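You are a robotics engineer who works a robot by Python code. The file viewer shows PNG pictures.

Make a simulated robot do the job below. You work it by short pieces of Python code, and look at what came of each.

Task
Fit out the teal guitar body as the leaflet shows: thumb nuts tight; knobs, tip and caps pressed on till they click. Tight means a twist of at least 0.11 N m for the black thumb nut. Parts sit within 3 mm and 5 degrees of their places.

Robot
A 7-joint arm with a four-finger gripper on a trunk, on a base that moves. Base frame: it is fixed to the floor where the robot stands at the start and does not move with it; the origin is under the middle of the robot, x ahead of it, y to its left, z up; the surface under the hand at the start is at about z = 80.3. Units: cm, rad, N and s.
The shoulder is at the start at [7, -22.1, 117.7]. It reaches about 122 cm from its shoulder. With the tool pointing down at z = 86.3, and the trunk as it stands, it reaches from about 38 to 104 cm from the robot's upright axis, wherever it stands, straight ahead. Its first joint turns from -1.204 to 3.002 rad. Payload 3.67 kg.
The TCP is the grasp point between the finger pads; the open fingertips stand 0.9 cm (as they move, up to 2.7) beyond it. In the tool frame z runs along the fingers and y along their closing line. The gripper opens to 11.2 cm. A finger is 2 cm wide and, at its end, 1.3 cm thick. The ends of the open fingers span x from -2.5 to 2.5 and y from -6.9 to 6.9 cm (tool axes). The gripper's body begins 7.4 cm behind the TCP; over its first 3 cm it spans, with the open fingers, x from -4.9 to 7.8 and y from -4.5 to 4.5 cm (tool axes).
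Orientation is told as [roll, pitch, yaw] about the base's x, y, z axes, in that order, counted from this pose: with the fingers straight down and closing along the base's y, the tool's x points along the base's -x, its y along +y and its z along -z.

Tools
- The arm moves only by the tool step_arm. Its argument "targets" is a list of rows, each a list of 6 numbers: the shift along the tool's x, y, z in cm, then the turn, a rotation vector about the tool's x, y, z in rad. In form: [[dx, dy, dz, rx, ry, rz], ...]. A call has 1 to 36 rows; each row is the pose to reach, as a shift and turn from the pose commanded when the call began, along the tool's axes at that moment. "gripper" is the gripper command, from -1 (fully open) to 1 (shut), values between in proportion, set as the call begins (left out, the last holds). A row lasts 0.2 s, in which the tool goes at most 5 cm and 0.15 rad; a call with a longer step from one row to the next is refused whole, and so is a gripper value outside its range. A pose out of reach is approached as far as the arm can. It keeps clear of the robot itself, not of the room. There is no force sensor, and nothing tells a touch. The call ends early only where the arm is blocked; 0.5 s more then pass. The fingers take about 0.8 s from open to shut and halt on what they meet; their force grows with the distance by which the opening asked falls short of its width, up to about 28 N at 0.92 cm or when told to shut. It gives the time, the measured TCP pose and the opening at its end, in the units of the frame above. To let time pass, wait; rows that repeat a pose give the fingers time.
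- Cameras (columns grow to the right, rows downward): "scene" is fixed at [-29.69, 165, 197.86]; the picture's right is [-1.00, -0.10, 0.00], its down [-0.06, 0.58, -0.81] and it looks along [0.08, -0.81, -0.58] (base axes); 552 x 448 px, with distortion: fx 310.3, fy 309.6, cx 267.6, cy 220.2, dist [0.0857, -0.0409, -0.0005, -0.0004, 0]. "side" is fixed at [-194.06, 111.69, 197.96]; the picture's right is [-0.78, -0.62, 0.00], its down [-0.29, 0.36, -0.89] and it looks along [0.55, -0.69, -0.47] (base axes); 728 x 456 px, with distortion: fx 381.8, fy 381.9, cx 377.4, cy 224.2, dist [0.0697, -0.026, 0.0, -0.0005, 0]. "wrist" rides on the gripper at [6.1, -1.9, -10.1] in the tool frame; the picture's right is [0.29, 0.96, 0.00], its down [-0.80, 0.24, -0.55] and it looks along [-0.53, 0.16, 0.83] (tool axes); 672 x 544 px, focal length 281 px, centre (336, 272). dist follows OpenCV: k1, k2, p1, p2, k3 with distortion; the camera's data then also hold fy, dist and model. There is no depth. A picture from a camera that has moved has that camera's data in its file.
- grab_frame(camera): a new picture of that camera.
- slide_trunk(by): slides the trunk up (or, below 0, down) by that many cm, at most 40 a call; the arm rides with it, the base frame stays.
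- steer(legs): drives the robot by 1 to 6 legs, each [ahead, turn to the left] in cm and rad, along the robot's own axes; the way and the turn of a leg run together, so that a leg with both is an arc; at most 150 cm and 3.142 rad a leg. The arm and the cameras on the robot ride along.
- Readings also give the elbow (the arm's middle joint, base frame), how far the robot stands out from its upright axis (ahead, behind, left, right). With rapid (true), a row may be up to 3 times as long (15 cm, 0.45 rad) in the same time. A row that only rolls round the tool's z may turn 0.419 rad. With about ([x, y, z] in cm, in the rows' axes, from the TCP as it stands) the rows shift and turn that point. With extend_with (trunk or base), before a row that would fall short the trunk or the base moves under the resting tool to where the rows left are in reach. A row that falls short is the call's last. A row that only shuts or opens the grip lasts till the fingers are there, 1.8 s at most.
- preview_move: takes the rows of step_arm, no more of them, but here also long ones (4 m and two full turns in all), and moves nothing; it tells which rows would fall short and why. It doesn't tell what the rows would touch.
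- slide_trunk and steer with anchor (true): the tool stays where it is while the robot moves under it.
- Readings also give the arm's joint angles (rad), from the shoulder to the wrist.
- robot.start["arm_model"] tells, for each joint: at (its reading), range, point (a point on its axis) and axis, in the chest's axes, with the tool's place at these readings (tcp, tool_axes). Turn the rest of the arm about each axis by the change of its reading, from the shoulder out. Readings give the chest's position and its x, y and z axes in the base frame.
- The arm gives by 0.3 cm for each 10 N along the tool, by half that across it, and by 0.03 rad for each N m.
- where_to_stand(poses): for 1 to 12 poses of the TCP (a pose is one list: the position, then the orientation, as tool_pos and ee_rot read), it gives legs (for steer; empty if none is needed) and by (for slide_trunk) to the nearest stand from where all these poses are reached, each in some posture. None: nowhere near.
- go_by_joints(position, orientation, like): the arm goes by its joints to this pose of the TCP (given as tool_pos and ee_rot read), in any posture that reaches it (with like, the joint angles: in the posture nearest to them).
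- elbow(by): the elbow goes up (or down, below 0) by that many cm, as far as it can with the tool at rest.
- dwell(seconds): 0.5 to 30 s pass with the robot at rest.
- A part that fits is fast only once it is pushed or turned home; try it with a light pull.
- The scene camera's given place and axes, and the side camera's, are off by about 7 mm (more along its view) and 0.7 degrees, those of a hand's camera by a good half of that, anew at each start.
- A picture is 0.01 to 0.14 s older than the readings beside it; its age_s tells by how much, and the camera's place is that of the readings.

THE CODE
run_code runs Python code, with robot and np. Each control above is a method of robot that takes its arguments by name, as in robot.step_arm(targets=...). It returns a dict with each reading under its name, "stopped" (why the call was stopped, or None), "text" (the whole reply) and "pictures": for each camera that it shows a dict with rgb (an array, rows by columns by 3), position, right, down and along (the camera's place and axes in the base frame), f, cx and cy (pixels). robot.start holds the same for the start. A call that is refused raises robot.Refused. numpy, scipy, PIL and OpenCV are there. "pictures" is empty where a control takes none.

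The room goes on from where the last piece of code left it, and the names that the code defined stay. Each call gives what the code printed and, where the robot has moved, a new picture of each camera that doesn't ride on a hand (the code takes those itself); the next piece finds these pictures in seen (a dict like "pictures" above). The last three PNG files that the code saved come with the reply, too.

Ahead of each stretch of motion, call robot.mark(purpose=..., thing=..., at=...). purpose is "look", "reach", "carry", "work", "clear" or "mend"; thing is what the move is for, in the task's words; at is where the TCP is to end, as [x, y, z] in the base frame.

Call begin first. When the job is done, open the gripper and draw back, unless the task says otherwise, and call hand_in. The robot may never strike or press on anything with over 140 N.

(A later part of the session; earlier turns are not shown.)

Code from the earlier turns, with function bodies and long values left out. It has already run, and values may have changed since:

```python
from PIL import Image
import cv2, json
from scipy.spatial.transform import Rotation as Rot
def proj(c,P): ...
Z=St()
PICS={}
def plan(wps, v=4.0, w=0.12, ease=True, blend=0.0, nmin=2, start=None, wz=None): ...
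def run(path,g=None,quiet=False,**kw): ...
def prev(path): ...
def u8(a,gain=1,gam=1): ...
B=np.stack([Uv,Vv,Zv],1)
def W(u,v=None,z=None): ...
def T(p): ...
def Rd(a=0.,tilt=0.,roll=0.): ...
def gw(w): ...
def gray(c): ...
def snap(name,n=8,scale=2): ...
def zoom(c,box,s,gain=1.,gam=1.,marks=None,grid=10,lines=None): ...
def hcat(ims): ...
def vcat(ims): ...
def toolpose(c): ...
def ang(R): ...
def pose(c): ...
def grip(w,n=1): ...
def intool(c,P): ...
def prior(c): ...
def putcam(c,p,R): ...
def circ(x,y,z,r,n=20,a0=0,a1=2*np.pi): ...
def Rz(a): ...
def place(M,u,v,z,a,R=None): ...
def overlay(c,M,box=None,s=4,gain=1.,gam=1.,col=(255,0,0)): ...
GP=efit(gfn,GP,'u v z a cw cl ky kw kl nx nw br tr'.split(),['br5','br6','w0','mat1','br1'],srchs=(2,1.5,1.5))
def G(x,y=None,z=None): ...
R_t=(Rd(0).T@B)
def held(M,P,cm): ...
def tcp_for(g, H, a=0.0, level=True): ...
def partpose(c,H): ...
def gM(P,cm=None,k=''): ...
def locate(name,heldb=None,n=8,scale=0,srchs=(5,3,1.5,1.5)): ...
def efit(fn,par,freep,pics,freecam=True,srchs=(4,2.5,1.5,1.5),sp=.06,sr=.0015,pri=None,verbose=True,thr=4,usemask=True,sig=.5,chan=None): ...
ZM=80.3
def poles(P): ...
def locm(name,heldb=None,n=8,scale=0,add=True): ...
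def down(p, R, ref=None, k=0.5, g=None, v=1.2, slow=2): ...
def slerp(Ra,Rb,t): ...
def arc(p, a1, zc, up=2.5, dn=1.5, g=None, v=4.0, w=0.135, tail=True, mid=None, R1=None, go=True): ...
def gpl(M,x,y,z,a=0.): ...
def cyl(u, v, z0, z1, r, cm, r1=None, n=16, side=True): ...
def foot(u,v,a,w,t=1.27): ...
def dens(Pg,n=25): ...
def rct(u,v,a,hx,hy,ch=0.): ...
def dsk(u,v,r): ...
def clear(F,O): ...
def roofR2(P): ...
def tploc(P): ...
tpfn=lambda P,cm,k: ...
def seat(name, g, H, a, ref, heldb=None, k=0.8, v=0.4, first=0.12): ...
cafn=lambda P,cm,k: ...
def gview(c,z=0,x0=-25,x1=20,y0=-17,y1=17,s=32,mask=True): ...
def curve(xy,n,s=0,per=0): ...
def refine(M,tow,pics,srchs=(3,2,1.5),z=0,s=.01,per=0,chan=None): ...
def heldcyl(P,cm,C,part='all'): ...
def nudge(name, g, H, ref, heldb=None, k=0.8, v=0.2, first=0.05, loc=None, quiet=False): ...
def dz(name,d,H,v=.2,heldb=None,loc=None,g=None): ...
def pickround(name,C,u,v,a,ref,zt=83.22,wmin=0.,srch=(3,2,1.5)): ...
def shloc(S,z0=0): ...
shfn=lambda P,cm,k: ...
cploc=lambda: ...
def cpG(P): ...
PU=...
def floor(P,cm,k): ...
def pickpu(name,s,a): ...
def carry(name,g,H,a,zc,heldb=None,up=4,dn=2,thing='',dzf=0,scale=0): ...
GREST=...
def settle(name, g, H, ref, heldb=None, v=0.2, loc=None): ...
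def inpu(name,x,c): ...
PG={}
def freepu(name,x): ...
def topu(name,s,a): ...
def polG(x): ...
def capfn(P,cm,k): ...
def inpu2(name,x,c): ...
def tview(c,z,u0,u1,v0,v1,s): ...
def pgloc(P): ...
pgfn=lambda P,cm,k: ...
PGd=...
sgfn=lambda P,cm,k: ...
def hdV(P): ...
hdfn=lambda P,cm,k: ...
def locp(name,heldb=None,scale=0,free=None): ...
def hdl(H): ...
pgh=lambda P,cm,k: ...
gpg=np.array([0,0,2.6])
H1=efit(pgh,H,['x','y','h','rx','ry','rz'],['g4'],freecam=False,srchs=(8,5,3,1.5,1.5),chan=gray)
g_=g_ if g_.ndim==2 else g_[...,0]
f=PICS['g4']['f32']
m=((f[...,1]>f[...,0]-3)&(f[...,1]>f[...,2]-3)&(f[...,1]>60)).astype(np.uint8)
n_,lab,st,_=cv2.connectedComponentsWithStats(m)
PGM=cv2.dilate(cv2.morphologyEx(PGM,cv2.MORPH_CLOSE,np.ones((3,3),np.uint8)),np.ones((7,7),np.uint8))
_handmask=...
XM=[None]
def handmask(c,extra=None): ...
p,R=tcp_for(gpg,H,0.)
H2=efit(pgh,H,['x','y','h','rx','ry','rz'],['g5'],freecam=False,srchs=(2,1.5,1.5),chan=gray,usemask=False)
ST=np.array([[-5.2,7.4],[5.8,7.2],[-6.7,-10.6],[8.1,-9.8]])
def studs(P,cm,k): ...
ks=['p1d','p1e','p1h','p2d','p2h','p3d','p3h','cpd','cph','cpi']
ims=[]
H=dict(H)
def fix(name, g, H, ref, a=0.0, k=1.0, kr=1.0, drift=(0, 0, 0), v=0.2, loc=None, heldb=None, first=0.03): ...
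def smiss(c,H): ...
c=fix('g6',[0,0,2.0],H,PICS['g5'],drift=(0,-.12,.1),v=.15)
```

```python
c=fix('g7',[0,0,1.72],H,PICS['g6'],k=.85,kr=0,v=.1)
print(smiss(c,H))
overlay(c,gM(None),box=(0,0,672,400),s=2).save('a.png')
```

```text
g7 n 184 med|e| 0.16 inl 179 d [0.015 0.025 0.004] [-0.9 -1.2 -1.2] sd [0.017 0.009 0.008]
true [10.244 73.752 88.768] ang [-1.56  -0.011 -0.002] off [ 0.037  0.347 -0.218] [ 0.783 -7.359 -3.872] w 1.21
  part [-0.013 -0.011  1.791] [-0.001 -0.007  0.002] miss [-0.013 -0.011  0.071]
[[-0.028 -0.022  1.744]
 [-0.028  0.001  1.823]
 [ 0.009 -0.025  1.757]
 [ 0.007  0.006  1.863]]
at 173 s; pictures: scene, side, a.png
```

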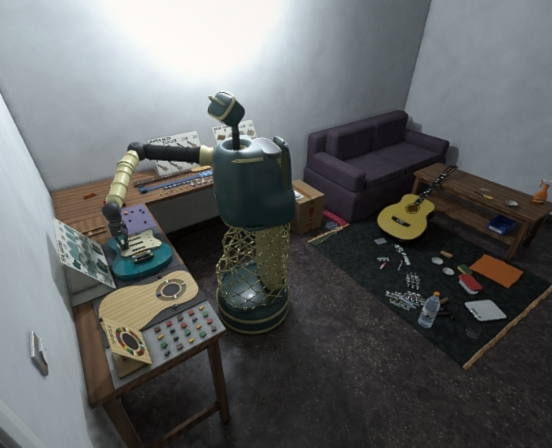

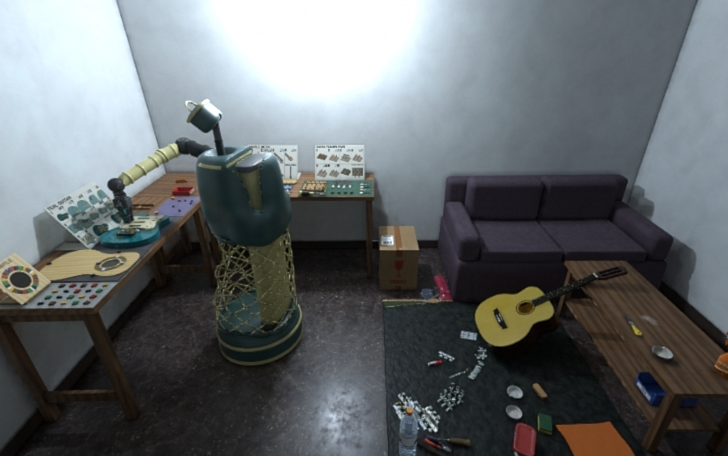

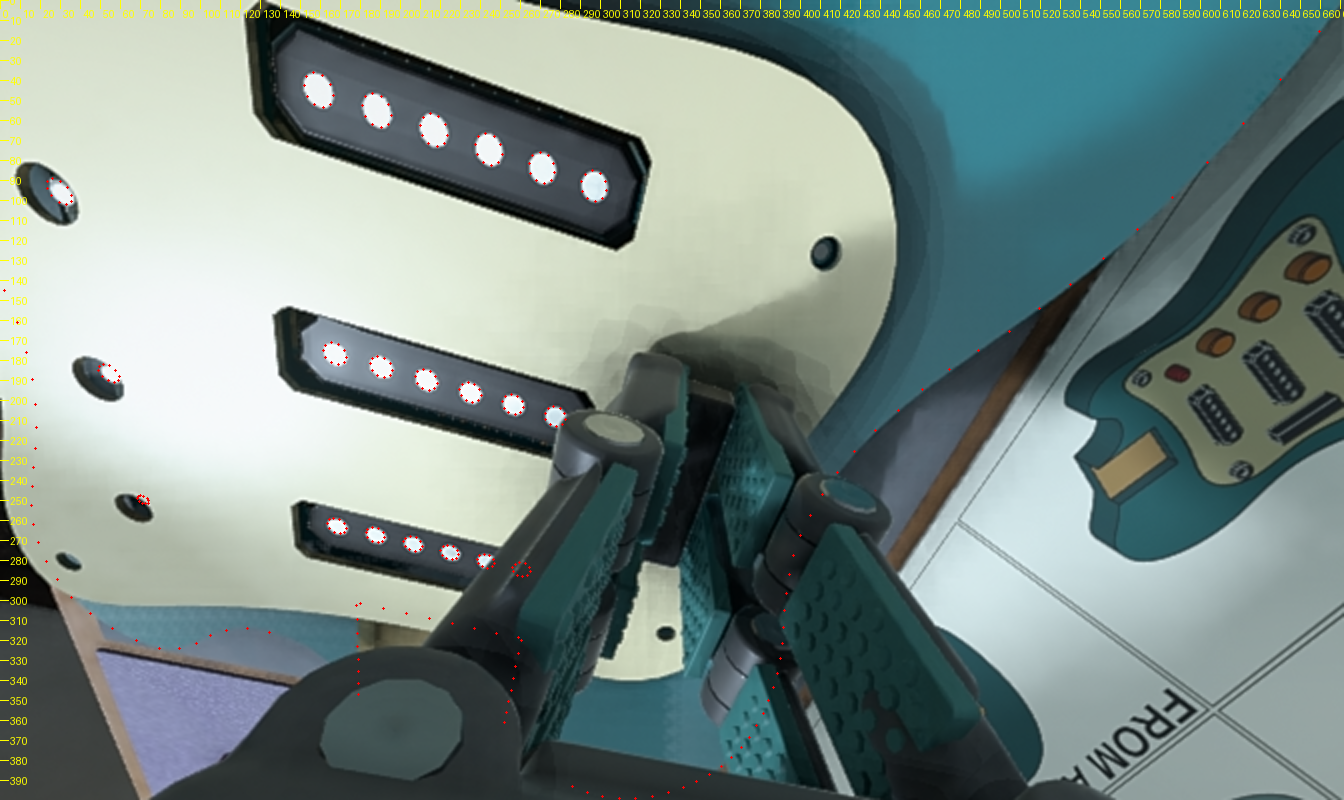

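```python
c=dz('g8',-.72,H,v=.15)
print(smiss(c,H))
overlay(c,gM(None),box=(0,0,672,400),s=2).save('a.png')
```

```text
g8 n 179 med|e| 0.22 inl 144 d [-0.041  0.013  0.002] [-0.1  0.2 -0.6] sd [0.016 0.008 0.008]
true [10.332 73.775 87.984] ang [-1.56  -0.011 -0.002] off [ 0.125  0.37  -0.282] [ 0.481 -7.709 -3.819] w 1.21
  part [0.076 0.011 1.009] cmd z 1.282
[[ 0.061 -0.     0.957]
 [ 0.061  0.023  1.041]
 [ 0.099 -0.003  0.976]
 [ 0.097  0.028  1.086]]
at 175 s; pictures: scene, side, a.png
```

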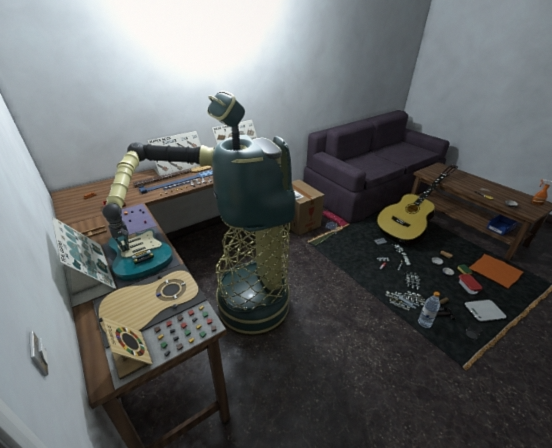

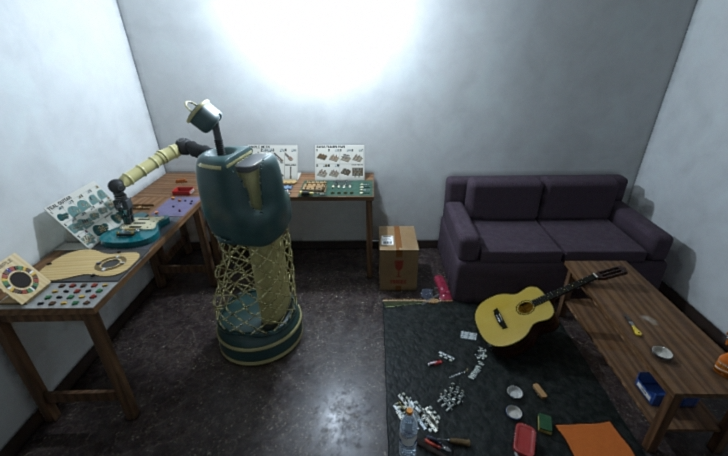

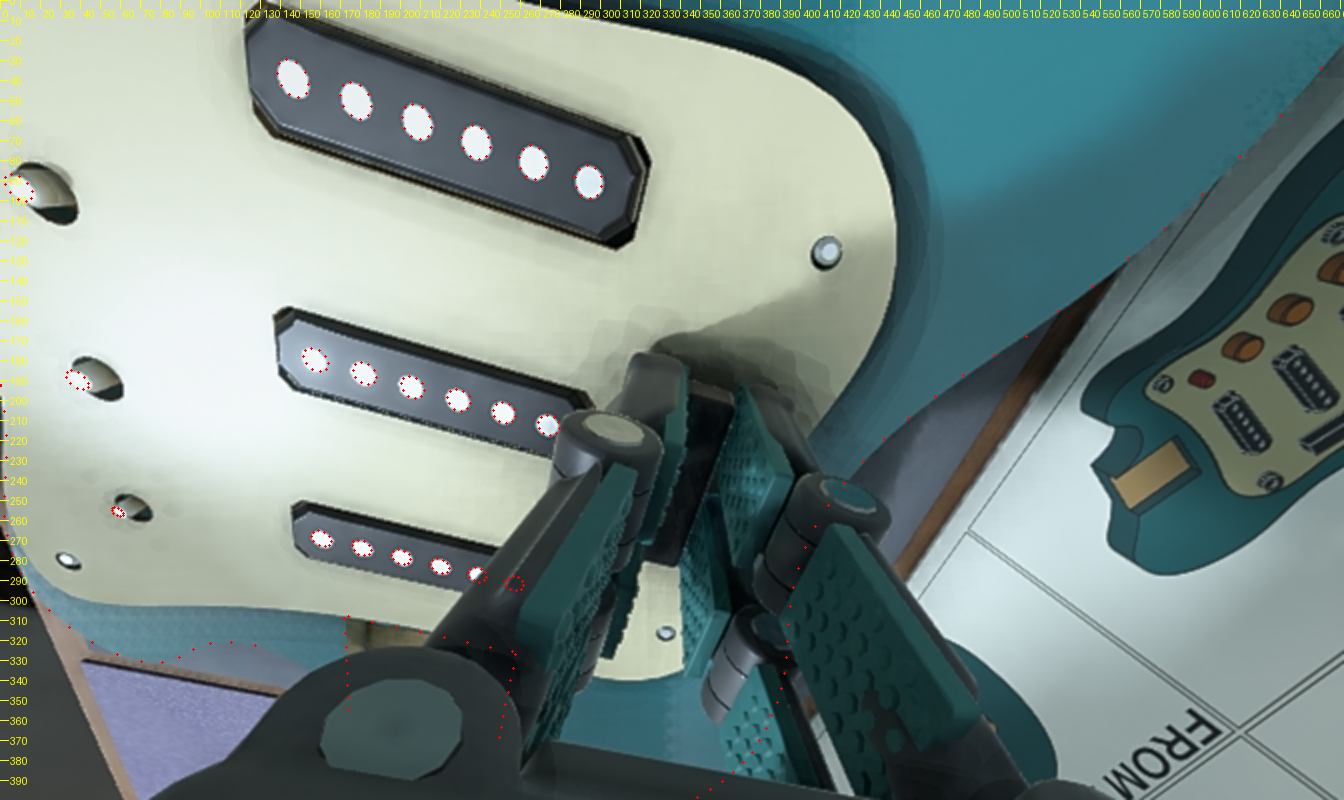

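```python
c=fix('g9',[0,0,.27],H,PICS['g8'],k=.8,kr=0,v=.18)
print(smiss(c,H))
H3=efit(lambda P,cm,k:held(pgloc(PGd)[-40:],P,cm),H,['x','y','h','rx','ry','rz'],['g9'],freecam=False,srchs=(2,1.5,1.5),chan=gray,usemask=False,pri=dict(x=.02,y=.02,h=.05,rx=.01,ry=.01,rz=.01))
overlay(c,np.r_[gM(None),pgh(H,c,0)],box=(0,0,672,400),s=2).save('a.png')
```

```text
g9 n 120 med|e| 0.22 inl 99 d [-0.052  0.027 -0.118] [-1.  -0.6  1.8] sd [0.017 0.008 0.009]
true [10.232 73.84  87.36 ] ang [-1.557 -0.007 -0.002] off [ 0.085  0.444 -0.167] [ 0.34  -3.437 -1.457] w 1.21
  part [-0.021  0.076  0.387] [-0.002 -0.003  0.004] miss [-0.021  0.076  0.117]
[[-0.054  0.053  0.357]
 [-0.053  0.102  0.394]
 [ 0.027  0.046  0.384]
 [ 0.023  0.112  0.431]]
x=6.009(0.013) y=-0.240(0.009) h=-2.767(0.033) rx=-0.002(0.005) ry=0.004(0.004) rz=1.571(0.001)
   g9 n 28 med|e| 0.27 inl 22
at 176 s; pictures: scene, side, a.png
```

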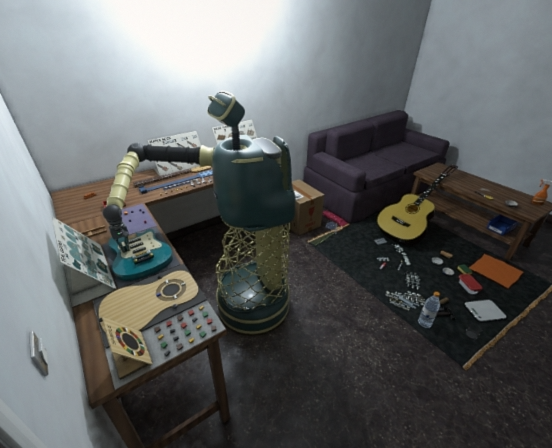

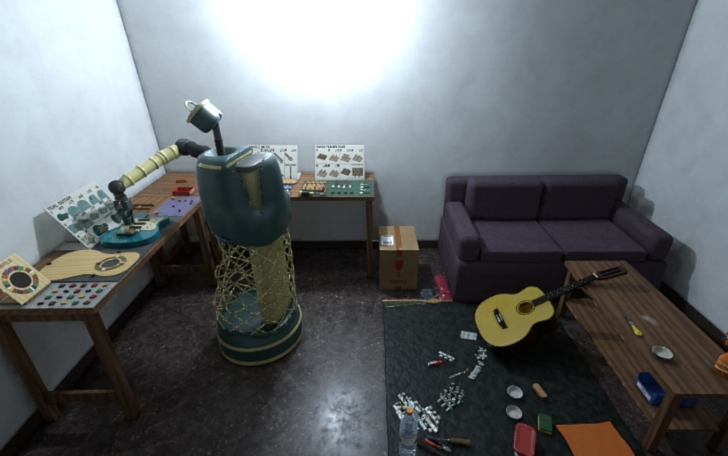

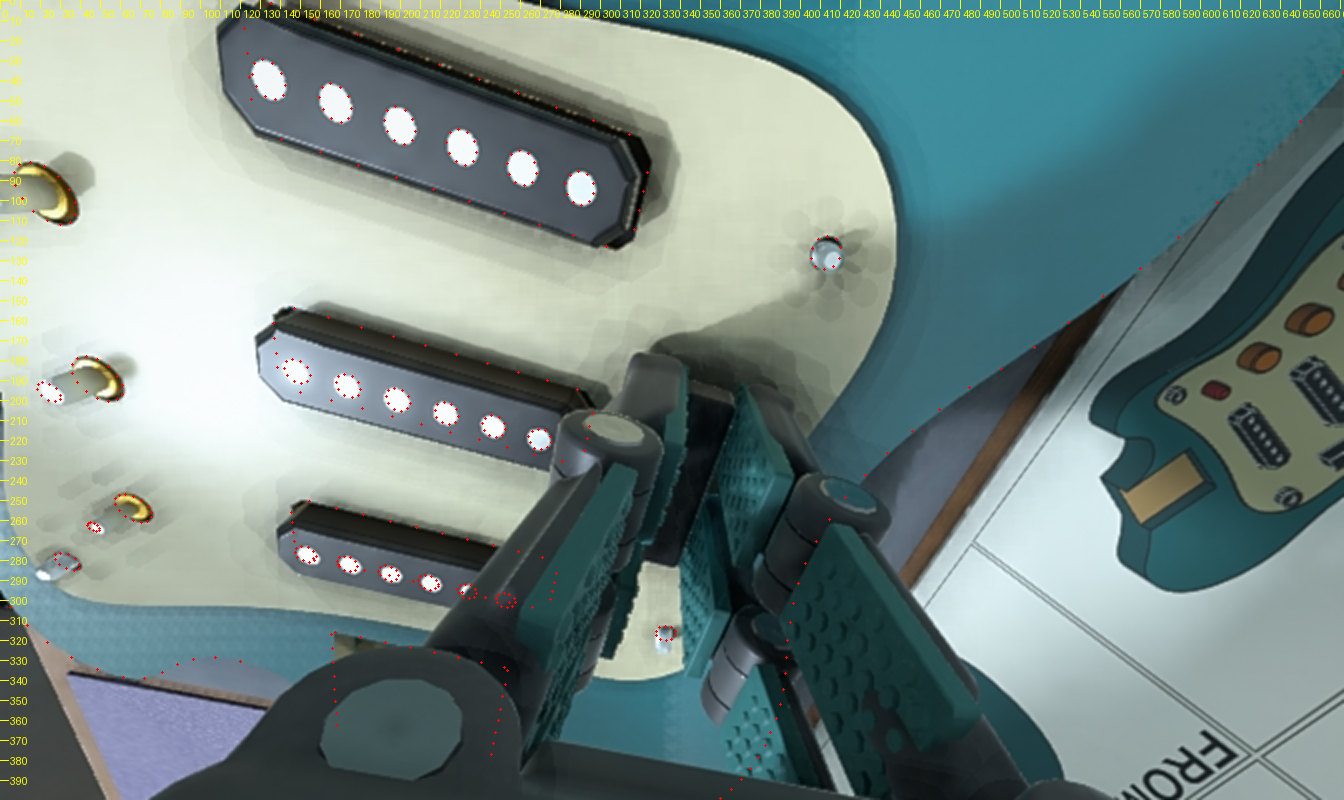

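```python
c=PICS['g9'];xm=PGM.copy();xm[:300,110:330]=0;c['xm']=xm
PGx=dict(**{f'{a}{x}':PG[x][a] for x in PG for a in 'xy'})
def gM2(P,cm,k):
    L=[]
    for x in PG:
        M=poles(PU);Q=Rz(PG[x]['a']);L.append(np.c_[M[:,:3]@Q.T+[P[f'x{x}'],P[f'y{x}'],-1.39],M[:,3:]@Q.T])
    S=[circ(*ST[i],1.15,.15,8) for i in(0,1,3)]
    return gpl(np.concatenate([GREST]+L+S),0,0,0)
P=efit(gM2,PGx,list(PGx),['g9'],srchs=(3,2,1.5,1.5),pri={k:.03 for k in PGx});pose(c);print(partpose(c,H));print(PGx)
print(Z.last['tool_pos'],T(Z.last['tool_pos']),T(Z.p))
for k in ['g5','g6','g7','g8','g9']:
    cc=PICS[k];print(k,T(cc['read']['tool_pos'])-T(cc['cmd'][0]),T(toolpose(cc)[0])-T(cc['read']['tool_pos']))
```

```text
x-5=-4.958(0.014) y-5=-0.033(0.012) x0=0.029(0.012) y0=0.010(0.011) x5=5.030(0.012) y5=-0.021(0.012)
   g9 n 194 med|e| 0.17 inl 189 d [-0.046  0.009 -0.135] [-0.2 -1.7  0.2] sd [0.021 0.018 0.014]
true [10.252 73.821 87.351] ang [-1.559 -0.008 -0.001] off [ 0.106  0.425 -0.176] [ 1.161 -4.502 -3.039] w 1.21
(array([-0.007,  0.059,  0.373]), array([-0.001, -0.004,  0.003]))
{'x-5': -4.968877374161064, 'y-5': -0.033648962241957875, 'x0': 0.013721018209800543, 'y0': 0.06643356456988342, 'x5': 5.01645675038904, 'y5': -0.06536355812002921}
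[64.14, 38.07, 87.55] [10.212 73.885 87.55 ] [10.146 73.396 87.527]
g5 [ 0.15   0.3   -0.265] [ 0.015  0.034 -0.05 ]
g6 [ 0.058  0.301 -0.288] [-0.025  0.082 -0.003]
g7 [ 0.036  0.391 -0.176] [ 0.001 -0.044 -0.042]
g8 [ 0.053  0.364 -0.356] [0.071 0.006 0.074]
g9 [0.065 0.489 0.023] [ 0.041 -0.064 -0.199]
at 176 s; pictures: none, as the robot has not moved
```

```python
NU={1:(44.91,64.36),2:(55.14,60.60),3:(54.30,55.47),4:(50.48,54.59)}
ims=[]
for i,(u,v) in NU.items():
    L=[]
    for k,cc in PICS.items():
        if 'f32' not in cc or 'd' not in cc: continue
        P=W(u,v,ZM+.4);d=(P-cc['position'])@cc['along']
        if d<3: continue
        uv=proj(cc,P)
        if 25<uv[0]<647 and 25<uv[1]<519 and _handmask(cc)[int(uv[1]),int(uv[0])]==0: L.append((d,k,uv))
    L.sort(key=lambda t:t[0]);print(i,[(k,round(d,1)) for d,k,uv in L[:8]])
    ims.append(hcat([zoom(PICS[k],(int(uv[0])-25,int(uv[1])-25,int(uv[0])+25,int(uv[1])+25),5,gain=1.3,gam=.6,grid=0) for d,k,uv in L[:6]]))
vcat(ims).save('a.png')
cc=PICS['leaf1'];Image.fromarray(u8(cv2.resize(cc['f32'].astype(np.float32),None,fx=2,fy=2,interpolation=cv2.INTER_CUBIC),1,1)).save('b.png')
```

```text
1 [('s3c', np.float64(10.6)), ('s3b', np.float64(10.7)), ('c1c', np.float64(11.0)), ('c1b', np.float64(11.0)), ('c1a', np.float64(12.9)), ('s3a', np.float64(13.0)), ('s2b', np.float64(13.2)), ('s2c', np.float64(13.3))]
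2 [('cpc', np.float64(11.8)), ('cpb', np.float64(11.8)), ('cpa', np.float64(13.4)), ('p3c', np.float64(13.8)), ('p3a', np.float64(15.8)), ('s3c', np.float64(16.5)), ('s3b', np.float64(16.6)), ('s2b', np.float64(18.4))]
3 [('p3c', np.float64(11.2)), ('p3a', np.float64(13.1)), ('s2b', np.float64(17.3)), ('s2c', np.float64(17.5)), ('s3c', np.float64(17.6)), ('s3b', np.float64(17.7)), ('p1c', np.float64(19.5)), ('s2a', np.float64(20.1))]
4 [('p3c', np.float64(11.2)), ('p3a', np.float64(13.1)), ('c2c', np.float64(14.2)), ('c2b', np.float64(14.2)), ('c2a', np.float64(15.9)), ('s3c', np.float64(16.1)), ('s3b', np.float64(16.2)), ('tpc', np.float64(16.8))]
at 176 s; pictures: a.png, b.png
```

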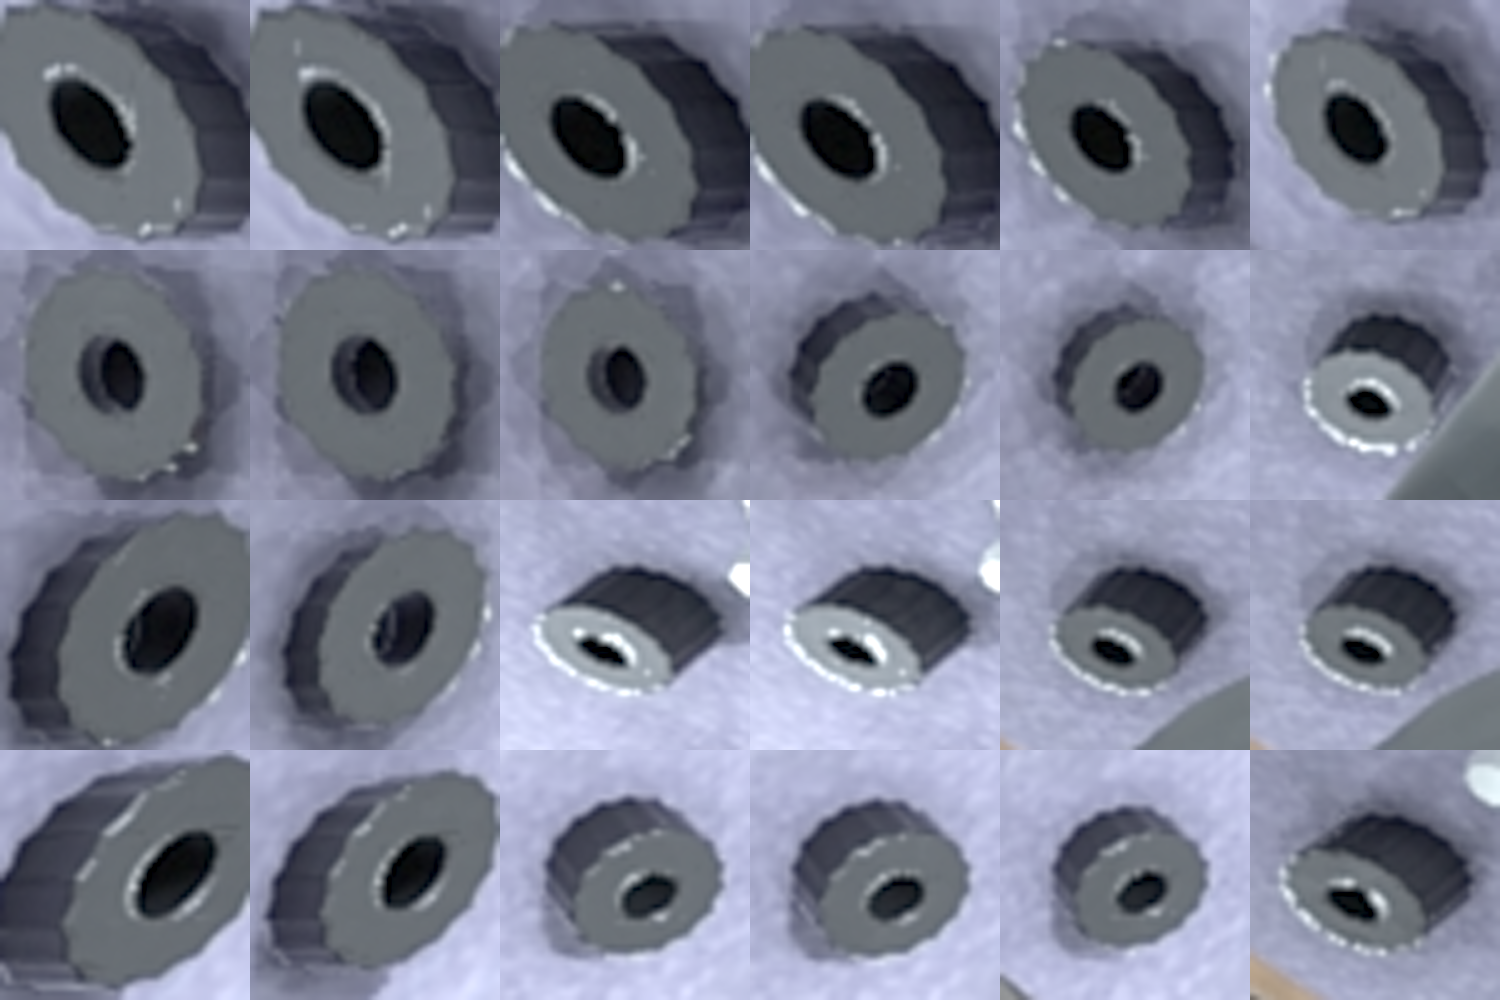

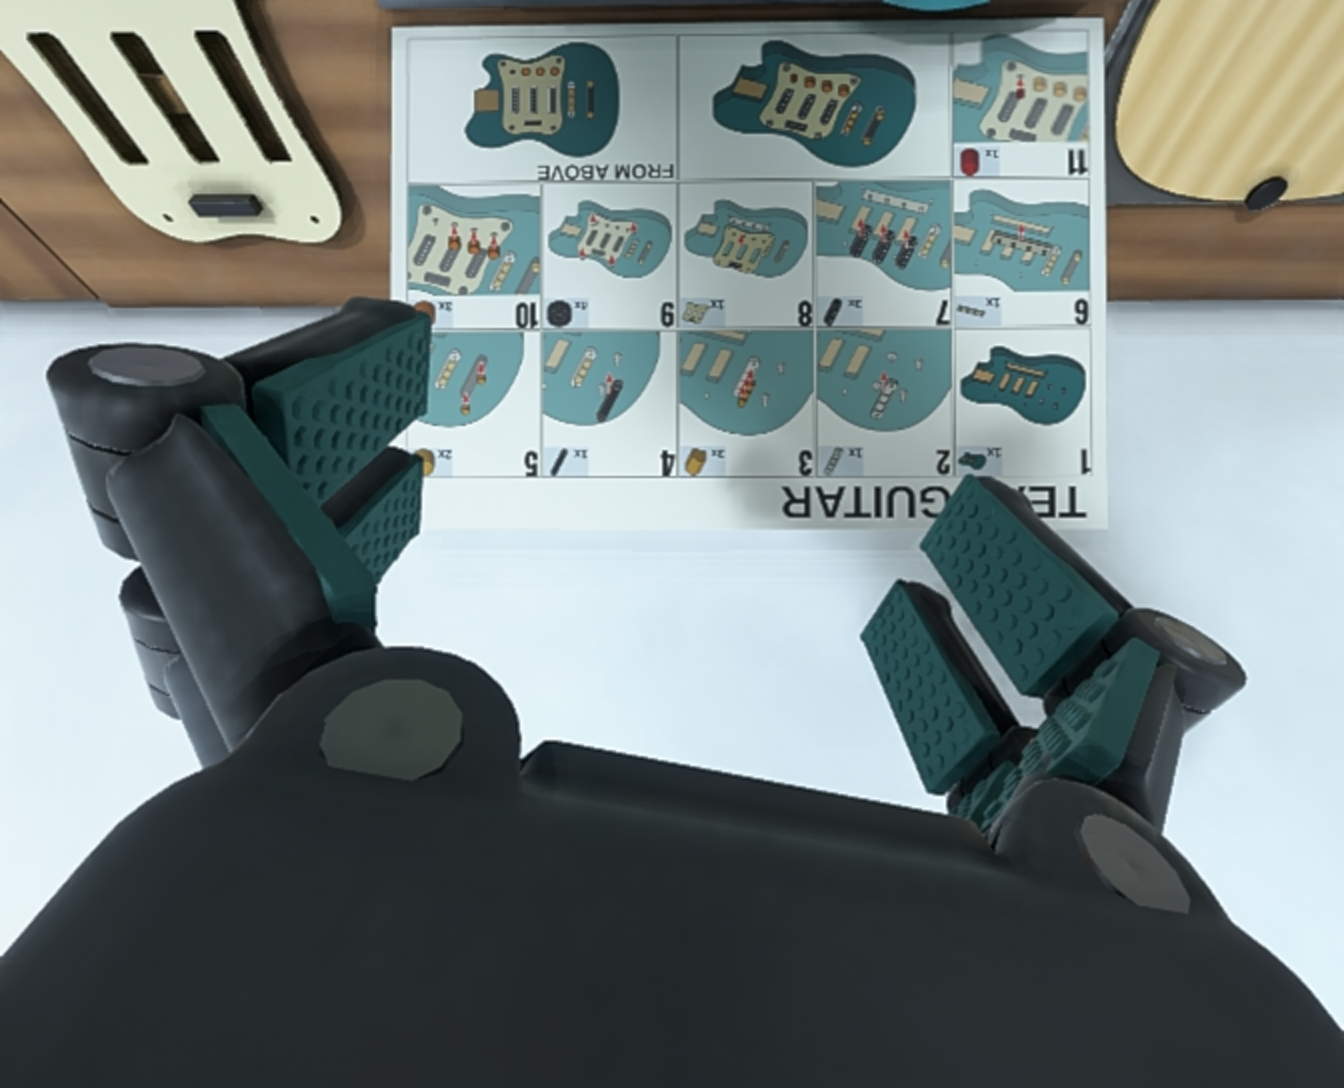

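```python
NP={1:['s3b','c1b','c1a','s3a','s2b'],2:['cpb','cpa','p3c','p3a','s3b'],3:['p3c','p3a','s2b','s3b','p1c'],4:['p3c','p3a','c2b','c2a','s3b']}
def nutm(u,v,C,cm,z=ZM): return np.r_[cyl(u,v,z,z+C['h'],C['r'],cm,C['rt'],n=24),place(circ(0,0,C['h'],C['rh'],12),u,v,z,0)]
ims=[];NF={}
for i,(u,v) in NU.items():
    P=dict(u=u,v=v,h=.78,r=.72,rt=.72,rh=.27)
    P=efit(lambda P,cm,k:nutm(P['u'],P['v'],P,cm),P,list(P),NP[i],freecam=False,srchs=(4,2.5,1.5,1.5),usemask=False,verbose=False);NF[i]=P;print(i,{k:round(x,3) for k,x in P.items()})
    ims.append(hcat([overlay(PICS[k],nutm(P['u'],P['v'],P,PICS[k]),box=tuple(int(x) for x in np.r_[proj(PICS[k],W(u,v,ZM+.4))-30,proj(PICS[k],W(u,v,ZM+.4))+30]),s=5,gain=1.3,gam=.6) for k in NP[i]]))
vcat(ims).save('a.png')
```

```text
1 {'u': 44.918, 'v': 64.388, 'h': 0.781, 'r': 0.698, 'rt': 0.71, 'rh': 0.268}
2 {'u': 55.186, 'v': 60.594, 'h': 0.781, 'r': 0.704, 'rt': 0.712, 'rh': 0.27}
3 {'u': 54.288, 'v': 55.488, 'h': 0.776, 'r': 0.71, 'rt': 0.706, 'rh': 0.268}
4 {'u': 50.493, 'v': 54.566, 'h': 0.775, 'r': 0.706, 'rt': 0.709, 'rh': 0.265}
at 176 s; pictures: a.png
```

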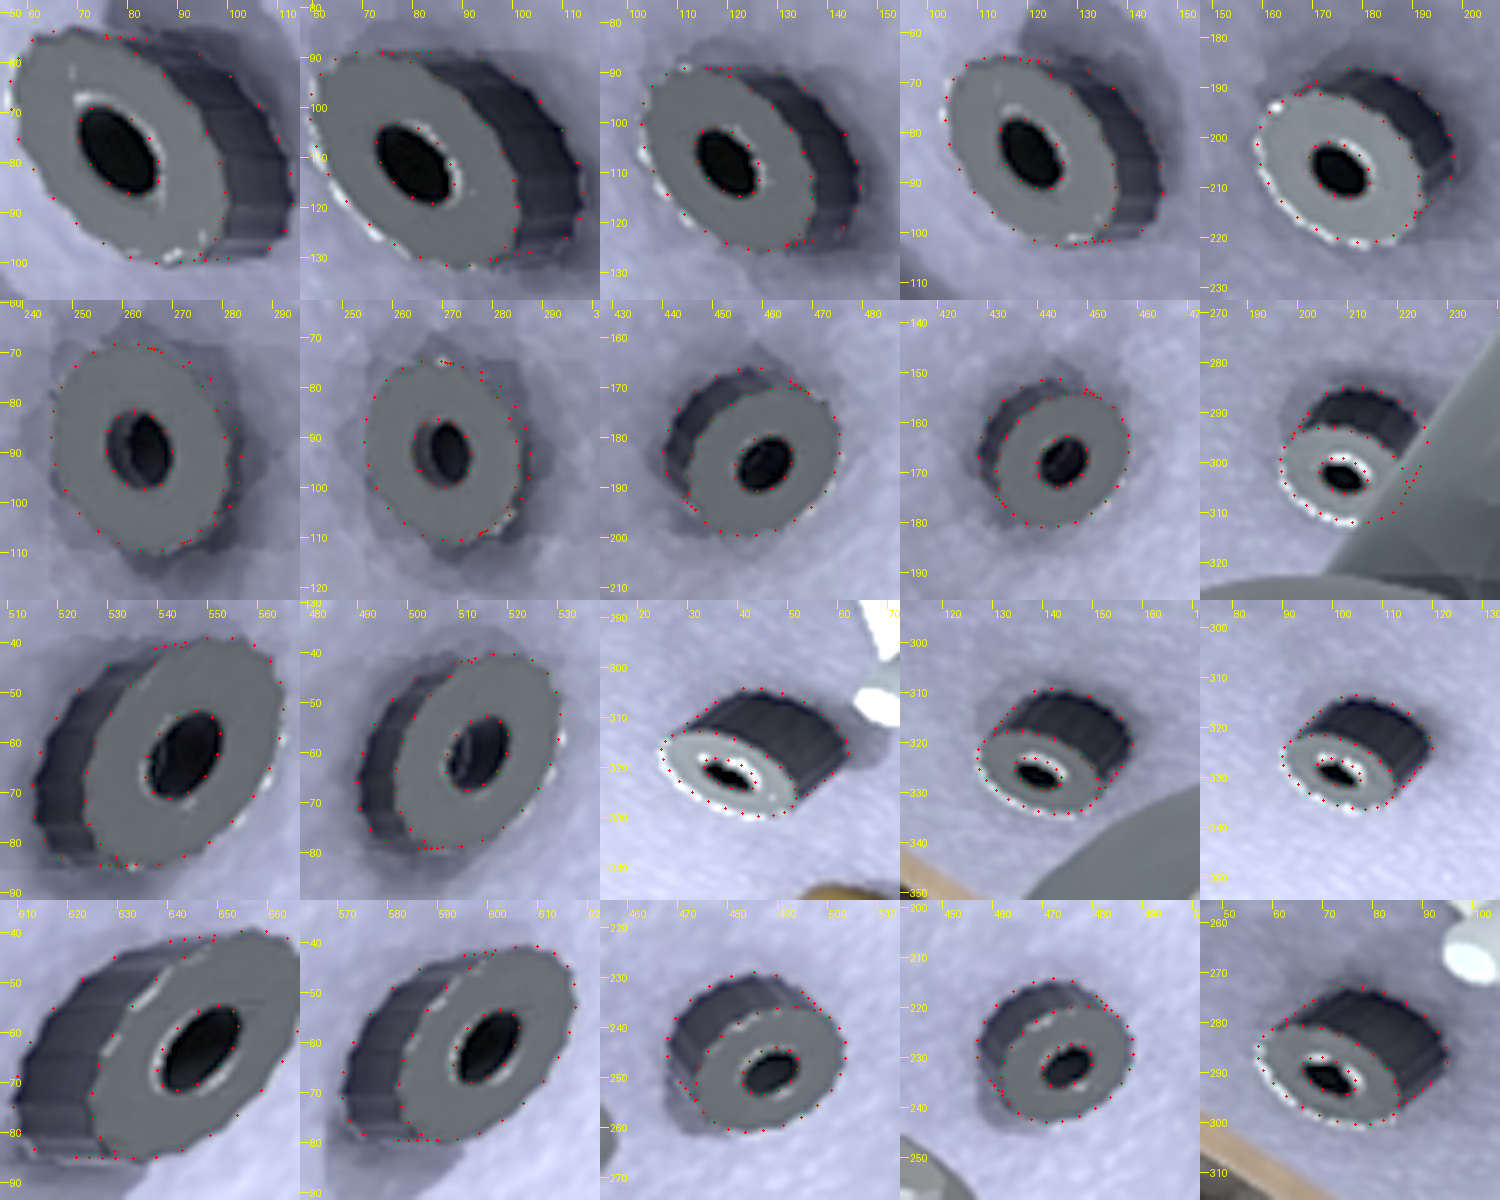

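```python
XM[0]=None
for x in PG: PG[x]['x'],PG[x]['y']=0,0
PG[-5].update(x=-4.96,y=-.033);PG[0].update(x=.029,y=.01);PG[5].update(x=5.03,y=-.021)
GM=np.r_[GREST,polG(-5),polG(0),polG(5)]
robot.mark(purpose='clear',thing='pickguard',at=list(map(float,Z.p+[0,0,3])))
grip(1.85)
c=snap('g10',8,0);c['held']=[];c['xm']=xm;putcam(c,*prior(c));efit(gM,{},[],['g10'],srchs=(3,2,1.5,1.5));pose(c)
NC=dict(r=.706,rt=.71,h=.78,rh=.268)
u,v=NF[1]['u'],NF[1]['v']
robot.mark(purpose='reach',thing='thumb nut 1',at=list(map(float,W(u,v,83.12))))
path=arc((u-.1,v-.2,84.9),-.3,89.8,up=2.4,dn=2,go=False);prev(path)
arc((u-.1,v-.2,84.9),-.3,89.8,up=2.4,dn=2,g=gw(2.05))
c=locm('n1a');print(Z.last['text'][:400])
overlay(c,nutm(u,v,NC,c),box=(200,100,480,350),s=4).save('a.png')
```

```text
t 176.7 pos [64.16 38.03 87.53] rot [-0.001, -0.006, -0.886] w 1.91 | err [0.443 0.214 0.003] [-0.001 -0.003 -0.003] stopped None
   g10 n 177 med|e| 0.16 inl 172 d [-0.026  0.002 -0.136] [-0.2 -0.8 -0.1] sd [0.015 0.008 0.008]
true [10.31  73.811 87.328] ang [-1.56  -0.006 -0.001] off [ 0.163  0.414 -0.2  ] [ 1.212 -3.137 -4.427] w 1.91
every row is in reach
t 180.0 pos [78.25  5.01 84.79] rot [0.001, -0.001, 0.369] w 2.09 | err [ 0.121  0.045 -0.11 ] [ 0.001 -0.001 -0.004] stopped None
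   mat n 594 med 0.08 d [ 0.024 -0.093 -0.003] [ 0.5 -1.7 -0.2] sd [0.003 0.003 0.001]
true [44.836 64.278 84.722] ang [-0.303 -0.004 -0.001] off [ 0.018  0.09  -0.178] [ 3.274 -1.611 -3.315] w 2.09
time_s: 180.0
tool_pos: [78.25, 5.01, 84.79]
ee_rot: [0.001, -0.001, 0.369]
width: 2.09
joint angles: [1.73, 1.007, 1.152, 1.855, 1.571, 1.272, -2.183]
elbow: [63.5, -38.28, 121.02]
joints allow a turn about the tool's z of: [5.061, -0.698]
trunk travel left (down, up): [-62.6, 21.4]
robot x, y, heading: [0.08, 0.19, 0.495]
stands out: [77.4, 28.0, 30.0, 73.6]
chest position: [-0.01, -0.03, 117.63
at 180 s; pictures: scene, side, a.png
```

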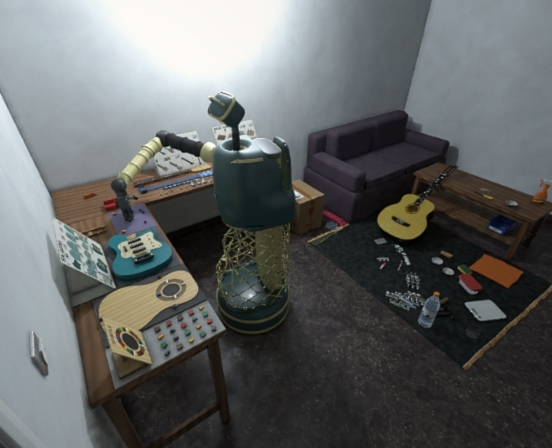

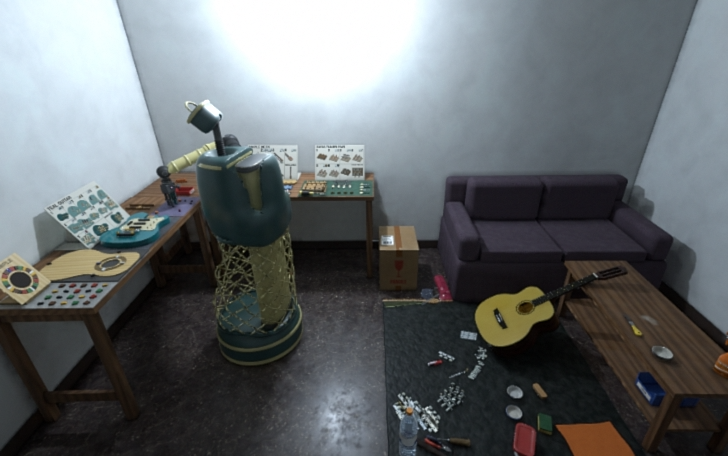

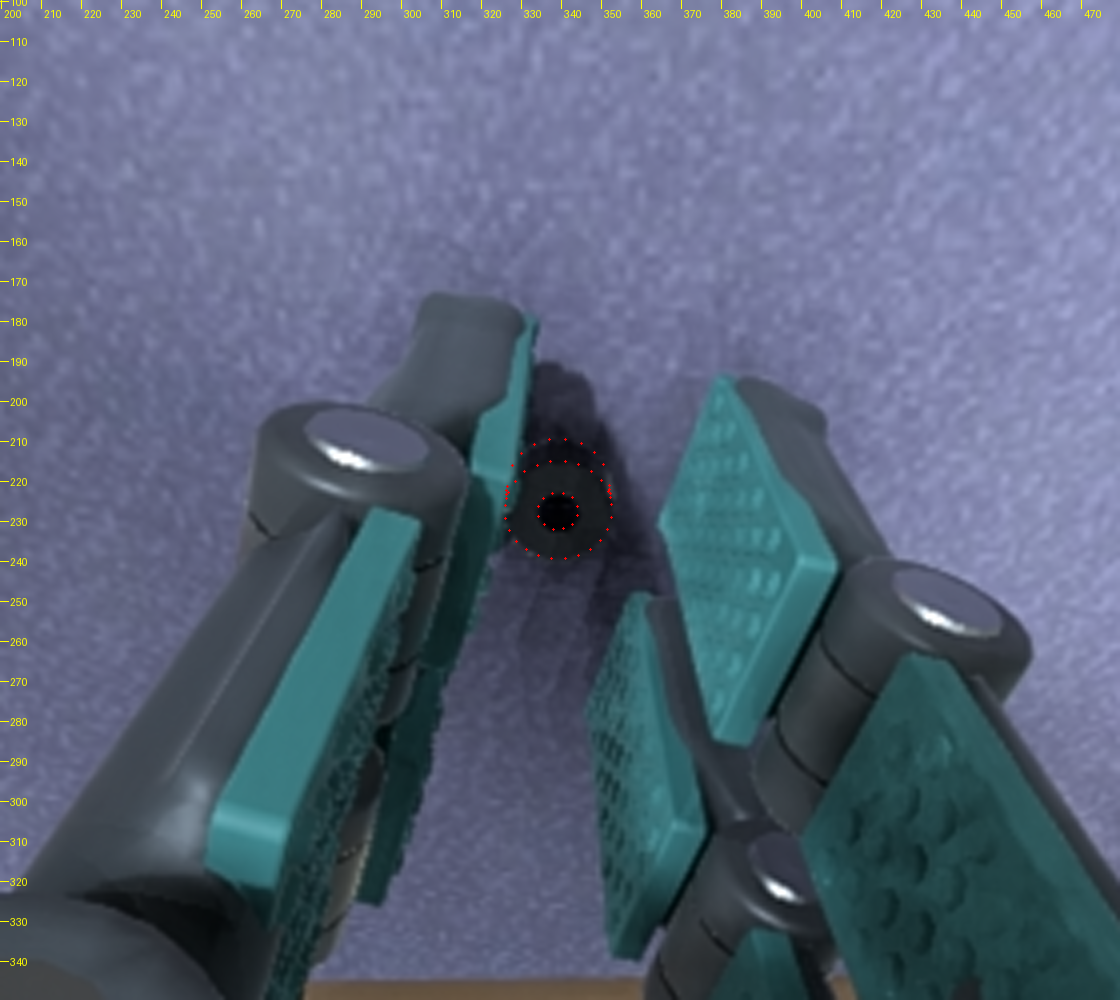

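```python
down([u,v,83.13],Rd(-.3),PICS['n1a'],k=.6,v=1.0)
c=locm('n1b');print('in tool',intool(c,W(u,v,ZM)))
```

```text
t 181.4 pos [78.49  5.01 83.03] rot [0.001, -0.001, 0.369] w 2.09 | err [ 0.191  0.024 -0.207] [ 0.002 -0.003 -0.006] stopped None
   mat n 604 med 0.09 d [-0.01  -0.087  0.021] [ 0.2 -2.   0.5] sd [0.002 0.002 0.001]
true [44.981 64.448 83.04 ] ang [-0.304 -0.003 -0.   ] off [ 0.074  0.113 -0.197] [ 5.157 -2.359 -5.662] w 2.09
in tool [0.085 0.044 2.74 ]
at 181 s; pictures: scene, side
```

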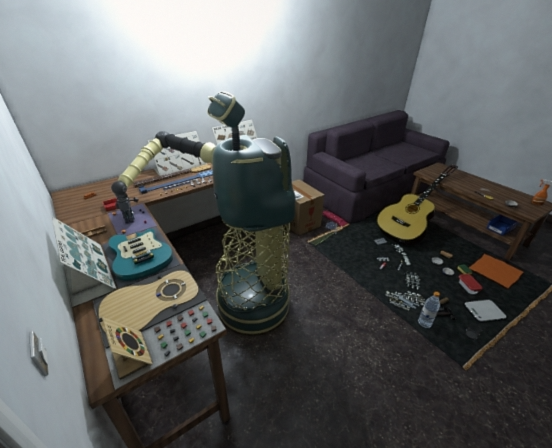

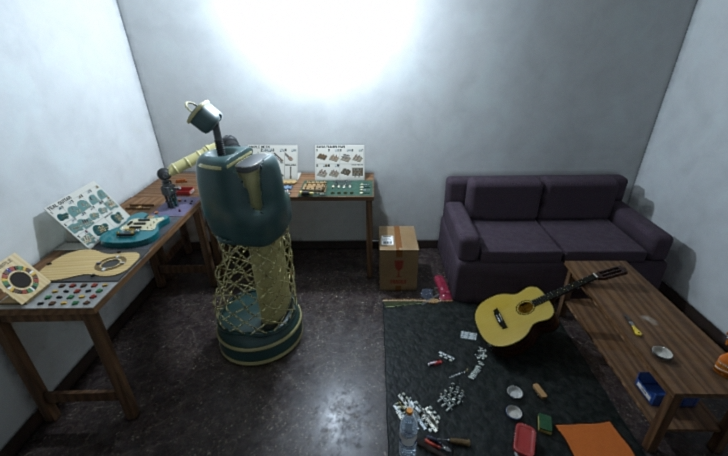

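```python
run([(Z.p+W(-.03,-.03,.1),Z.R)],quiet=True)
grip(0.)
c=locm('n1c',add=False)
H=dict(x=.015,y=0.,h=ZM-toolpose(c)[0][2],rx=0,ry=0,rz=0);print(H)
nuth=lambda P,cm,k:held(np.r_[circ(0,0,NC['h'],NC['rh'],14),circ(0,0,NC['h'],NC['rt'],10,np.pi/2-.6,np.pi/2+.6),circ(0,0,NC['h'],NC['rt'],10,-np.pi/2-.6,-np.pi/2+.6)],P,cm)
H2=efit(nuth,H,['x','y'],['n1c'],freecam=False,srchs=(2,1.5),usemask=False,thr=2)
overlay(c,nuth(H2,c,0),box=(300,190,390,280),s=10,gain=2,gam=.6).save('a.png')
```

```text
t 182.9 pos [78.43  5.07 83.11] rot [0.001, -0.001, 0.369] w 0.96 | err [ 0.174  0.079 -0.227] [ 0.002 -0.003 -0.006] stopped None
   mat n 607 med 0.07 d [-0.021 -0.061 -0.006] [ 0.8 -0.6 -0.1] sd [0.002 0.002 0.001]
true [44.931 64.435 83.148] ang [-0.304 -0.003  0.   ] off [ 0.054  0.13  -0.189] [ 5.158 -1.532 -5.528] w 0.96
{'x': 0.015, 'y': 0.0, 'h': np.float64(-2.848242793393183), 'rx': 0, 'ry': 0, 'rz': 0}
x=0.077(0.021) y=-0.002(0.009)
   n1c n 20 med|e| 0.44 inl 14
at 183 s; pictures: scene, side, a.png
```

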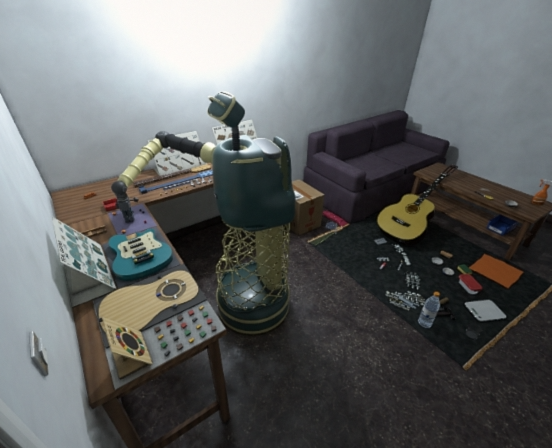

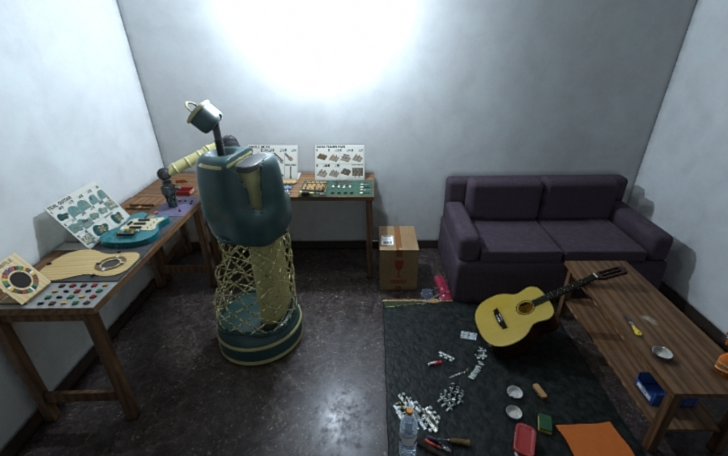

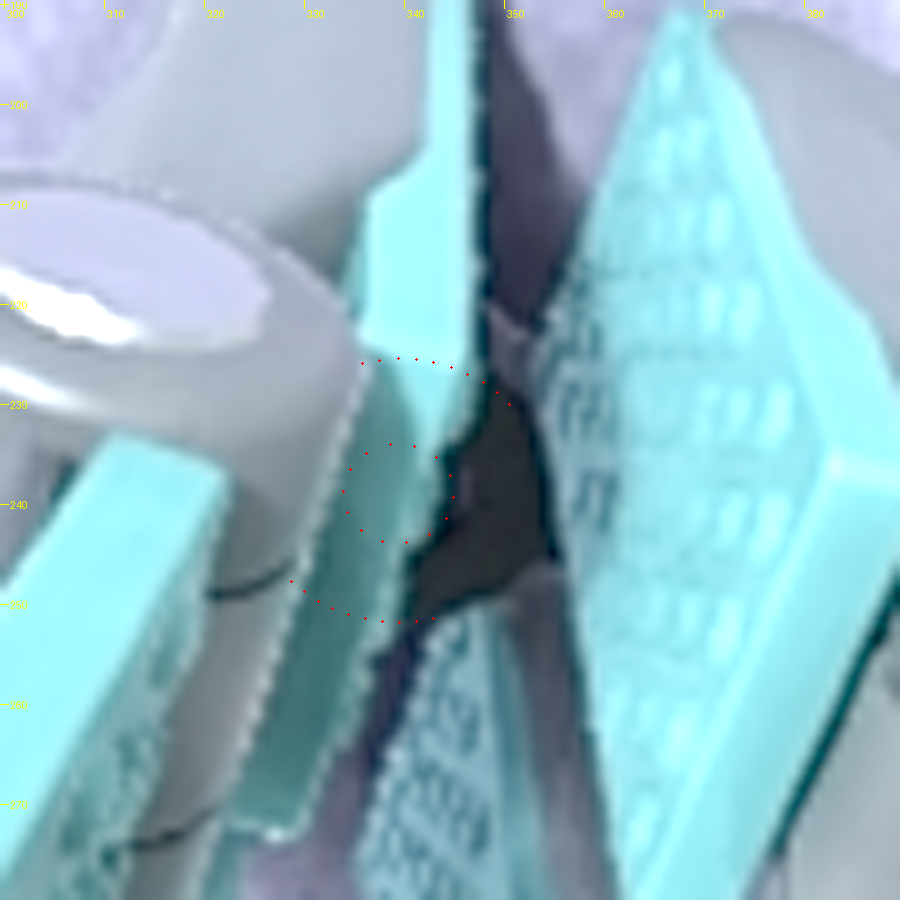

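```python
H=dict(x=.015,y=0.,h=-2.85,rx=0,ry=0,rz=0)
def stG(idx): return np.concatenate([circ(*ST[i],1.15,.15,8) for i in idx]+[np.zeros((0,6))])
GM=np.r_[GREST,polG(-5),polG(0),polG(5),stG([0,2,3])]
BIAS=np.array([.08,.25,-.2])
g=np.r_[ST[1],1.65]
p,R=tcp_for(g,H,.65)
path=arc(p-BIAS,ang(R)[0],89.6,up=4,dn=1,R1=R,go=False);prev(path)
c=carry('n1d',g,H,.65,89.6,up=4,dn=1,thing='thumb nut 1',dzf=1.0)
print(Z.last['text'][:400])
overlay(c,np.r_[gM(None),gpl(stG([1]),0,0,0)],box=(0,0,672,400),s=2).save('a.png')
```

```text
every row is in reach
t 185.8 pos [68.4  34.47 88.69] rot [0.002, -0.002, 1.324] w 0.96 | err [ 0.132  0.208 -0.242] [ 0.002  0.001 -0.008] stopped None
   n1d n 220 med|e| 0.13 inl 215 d [ 0.041 -0.022 -0.055] [ 0.6  0.3 -1.9] sd [0.012 0.014 0.007]
true [15.766 74.98  88.625] ang [ 0.65  -0.005  0.001] off [ 0.003  0.24  -0.307] [ 3.348  4.44  -8.672] w 0.96
  part [5.711 7.201 1.543] [0.005 0.003 0.641] miss [-0.089  0.001 -0.107]
time_s: 185.8
tool_pos: [68.4, 34.47, 88.69]
ee_rot: [0.002, -0.002, 1.324]
width: 0.96
joint angles: [1.689, 0.49, 1.272, 1.669, 1.655, 1.316, -2.817]
elbow: [68.38, -12.2, 122.63]
joints allow a turn about the tool's z of: [6.283, -0.175]
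trunk travel left (down, up): [-62.6, 21.4]
robot x, y, heading: [0.08, 0.19, 0.495]
stands out: [82.4, 28.0, 30.0, 52.5]
chest position: [0.15, 0.01, 117.88]
at 186 s; pictures: scene, side, a.png
```

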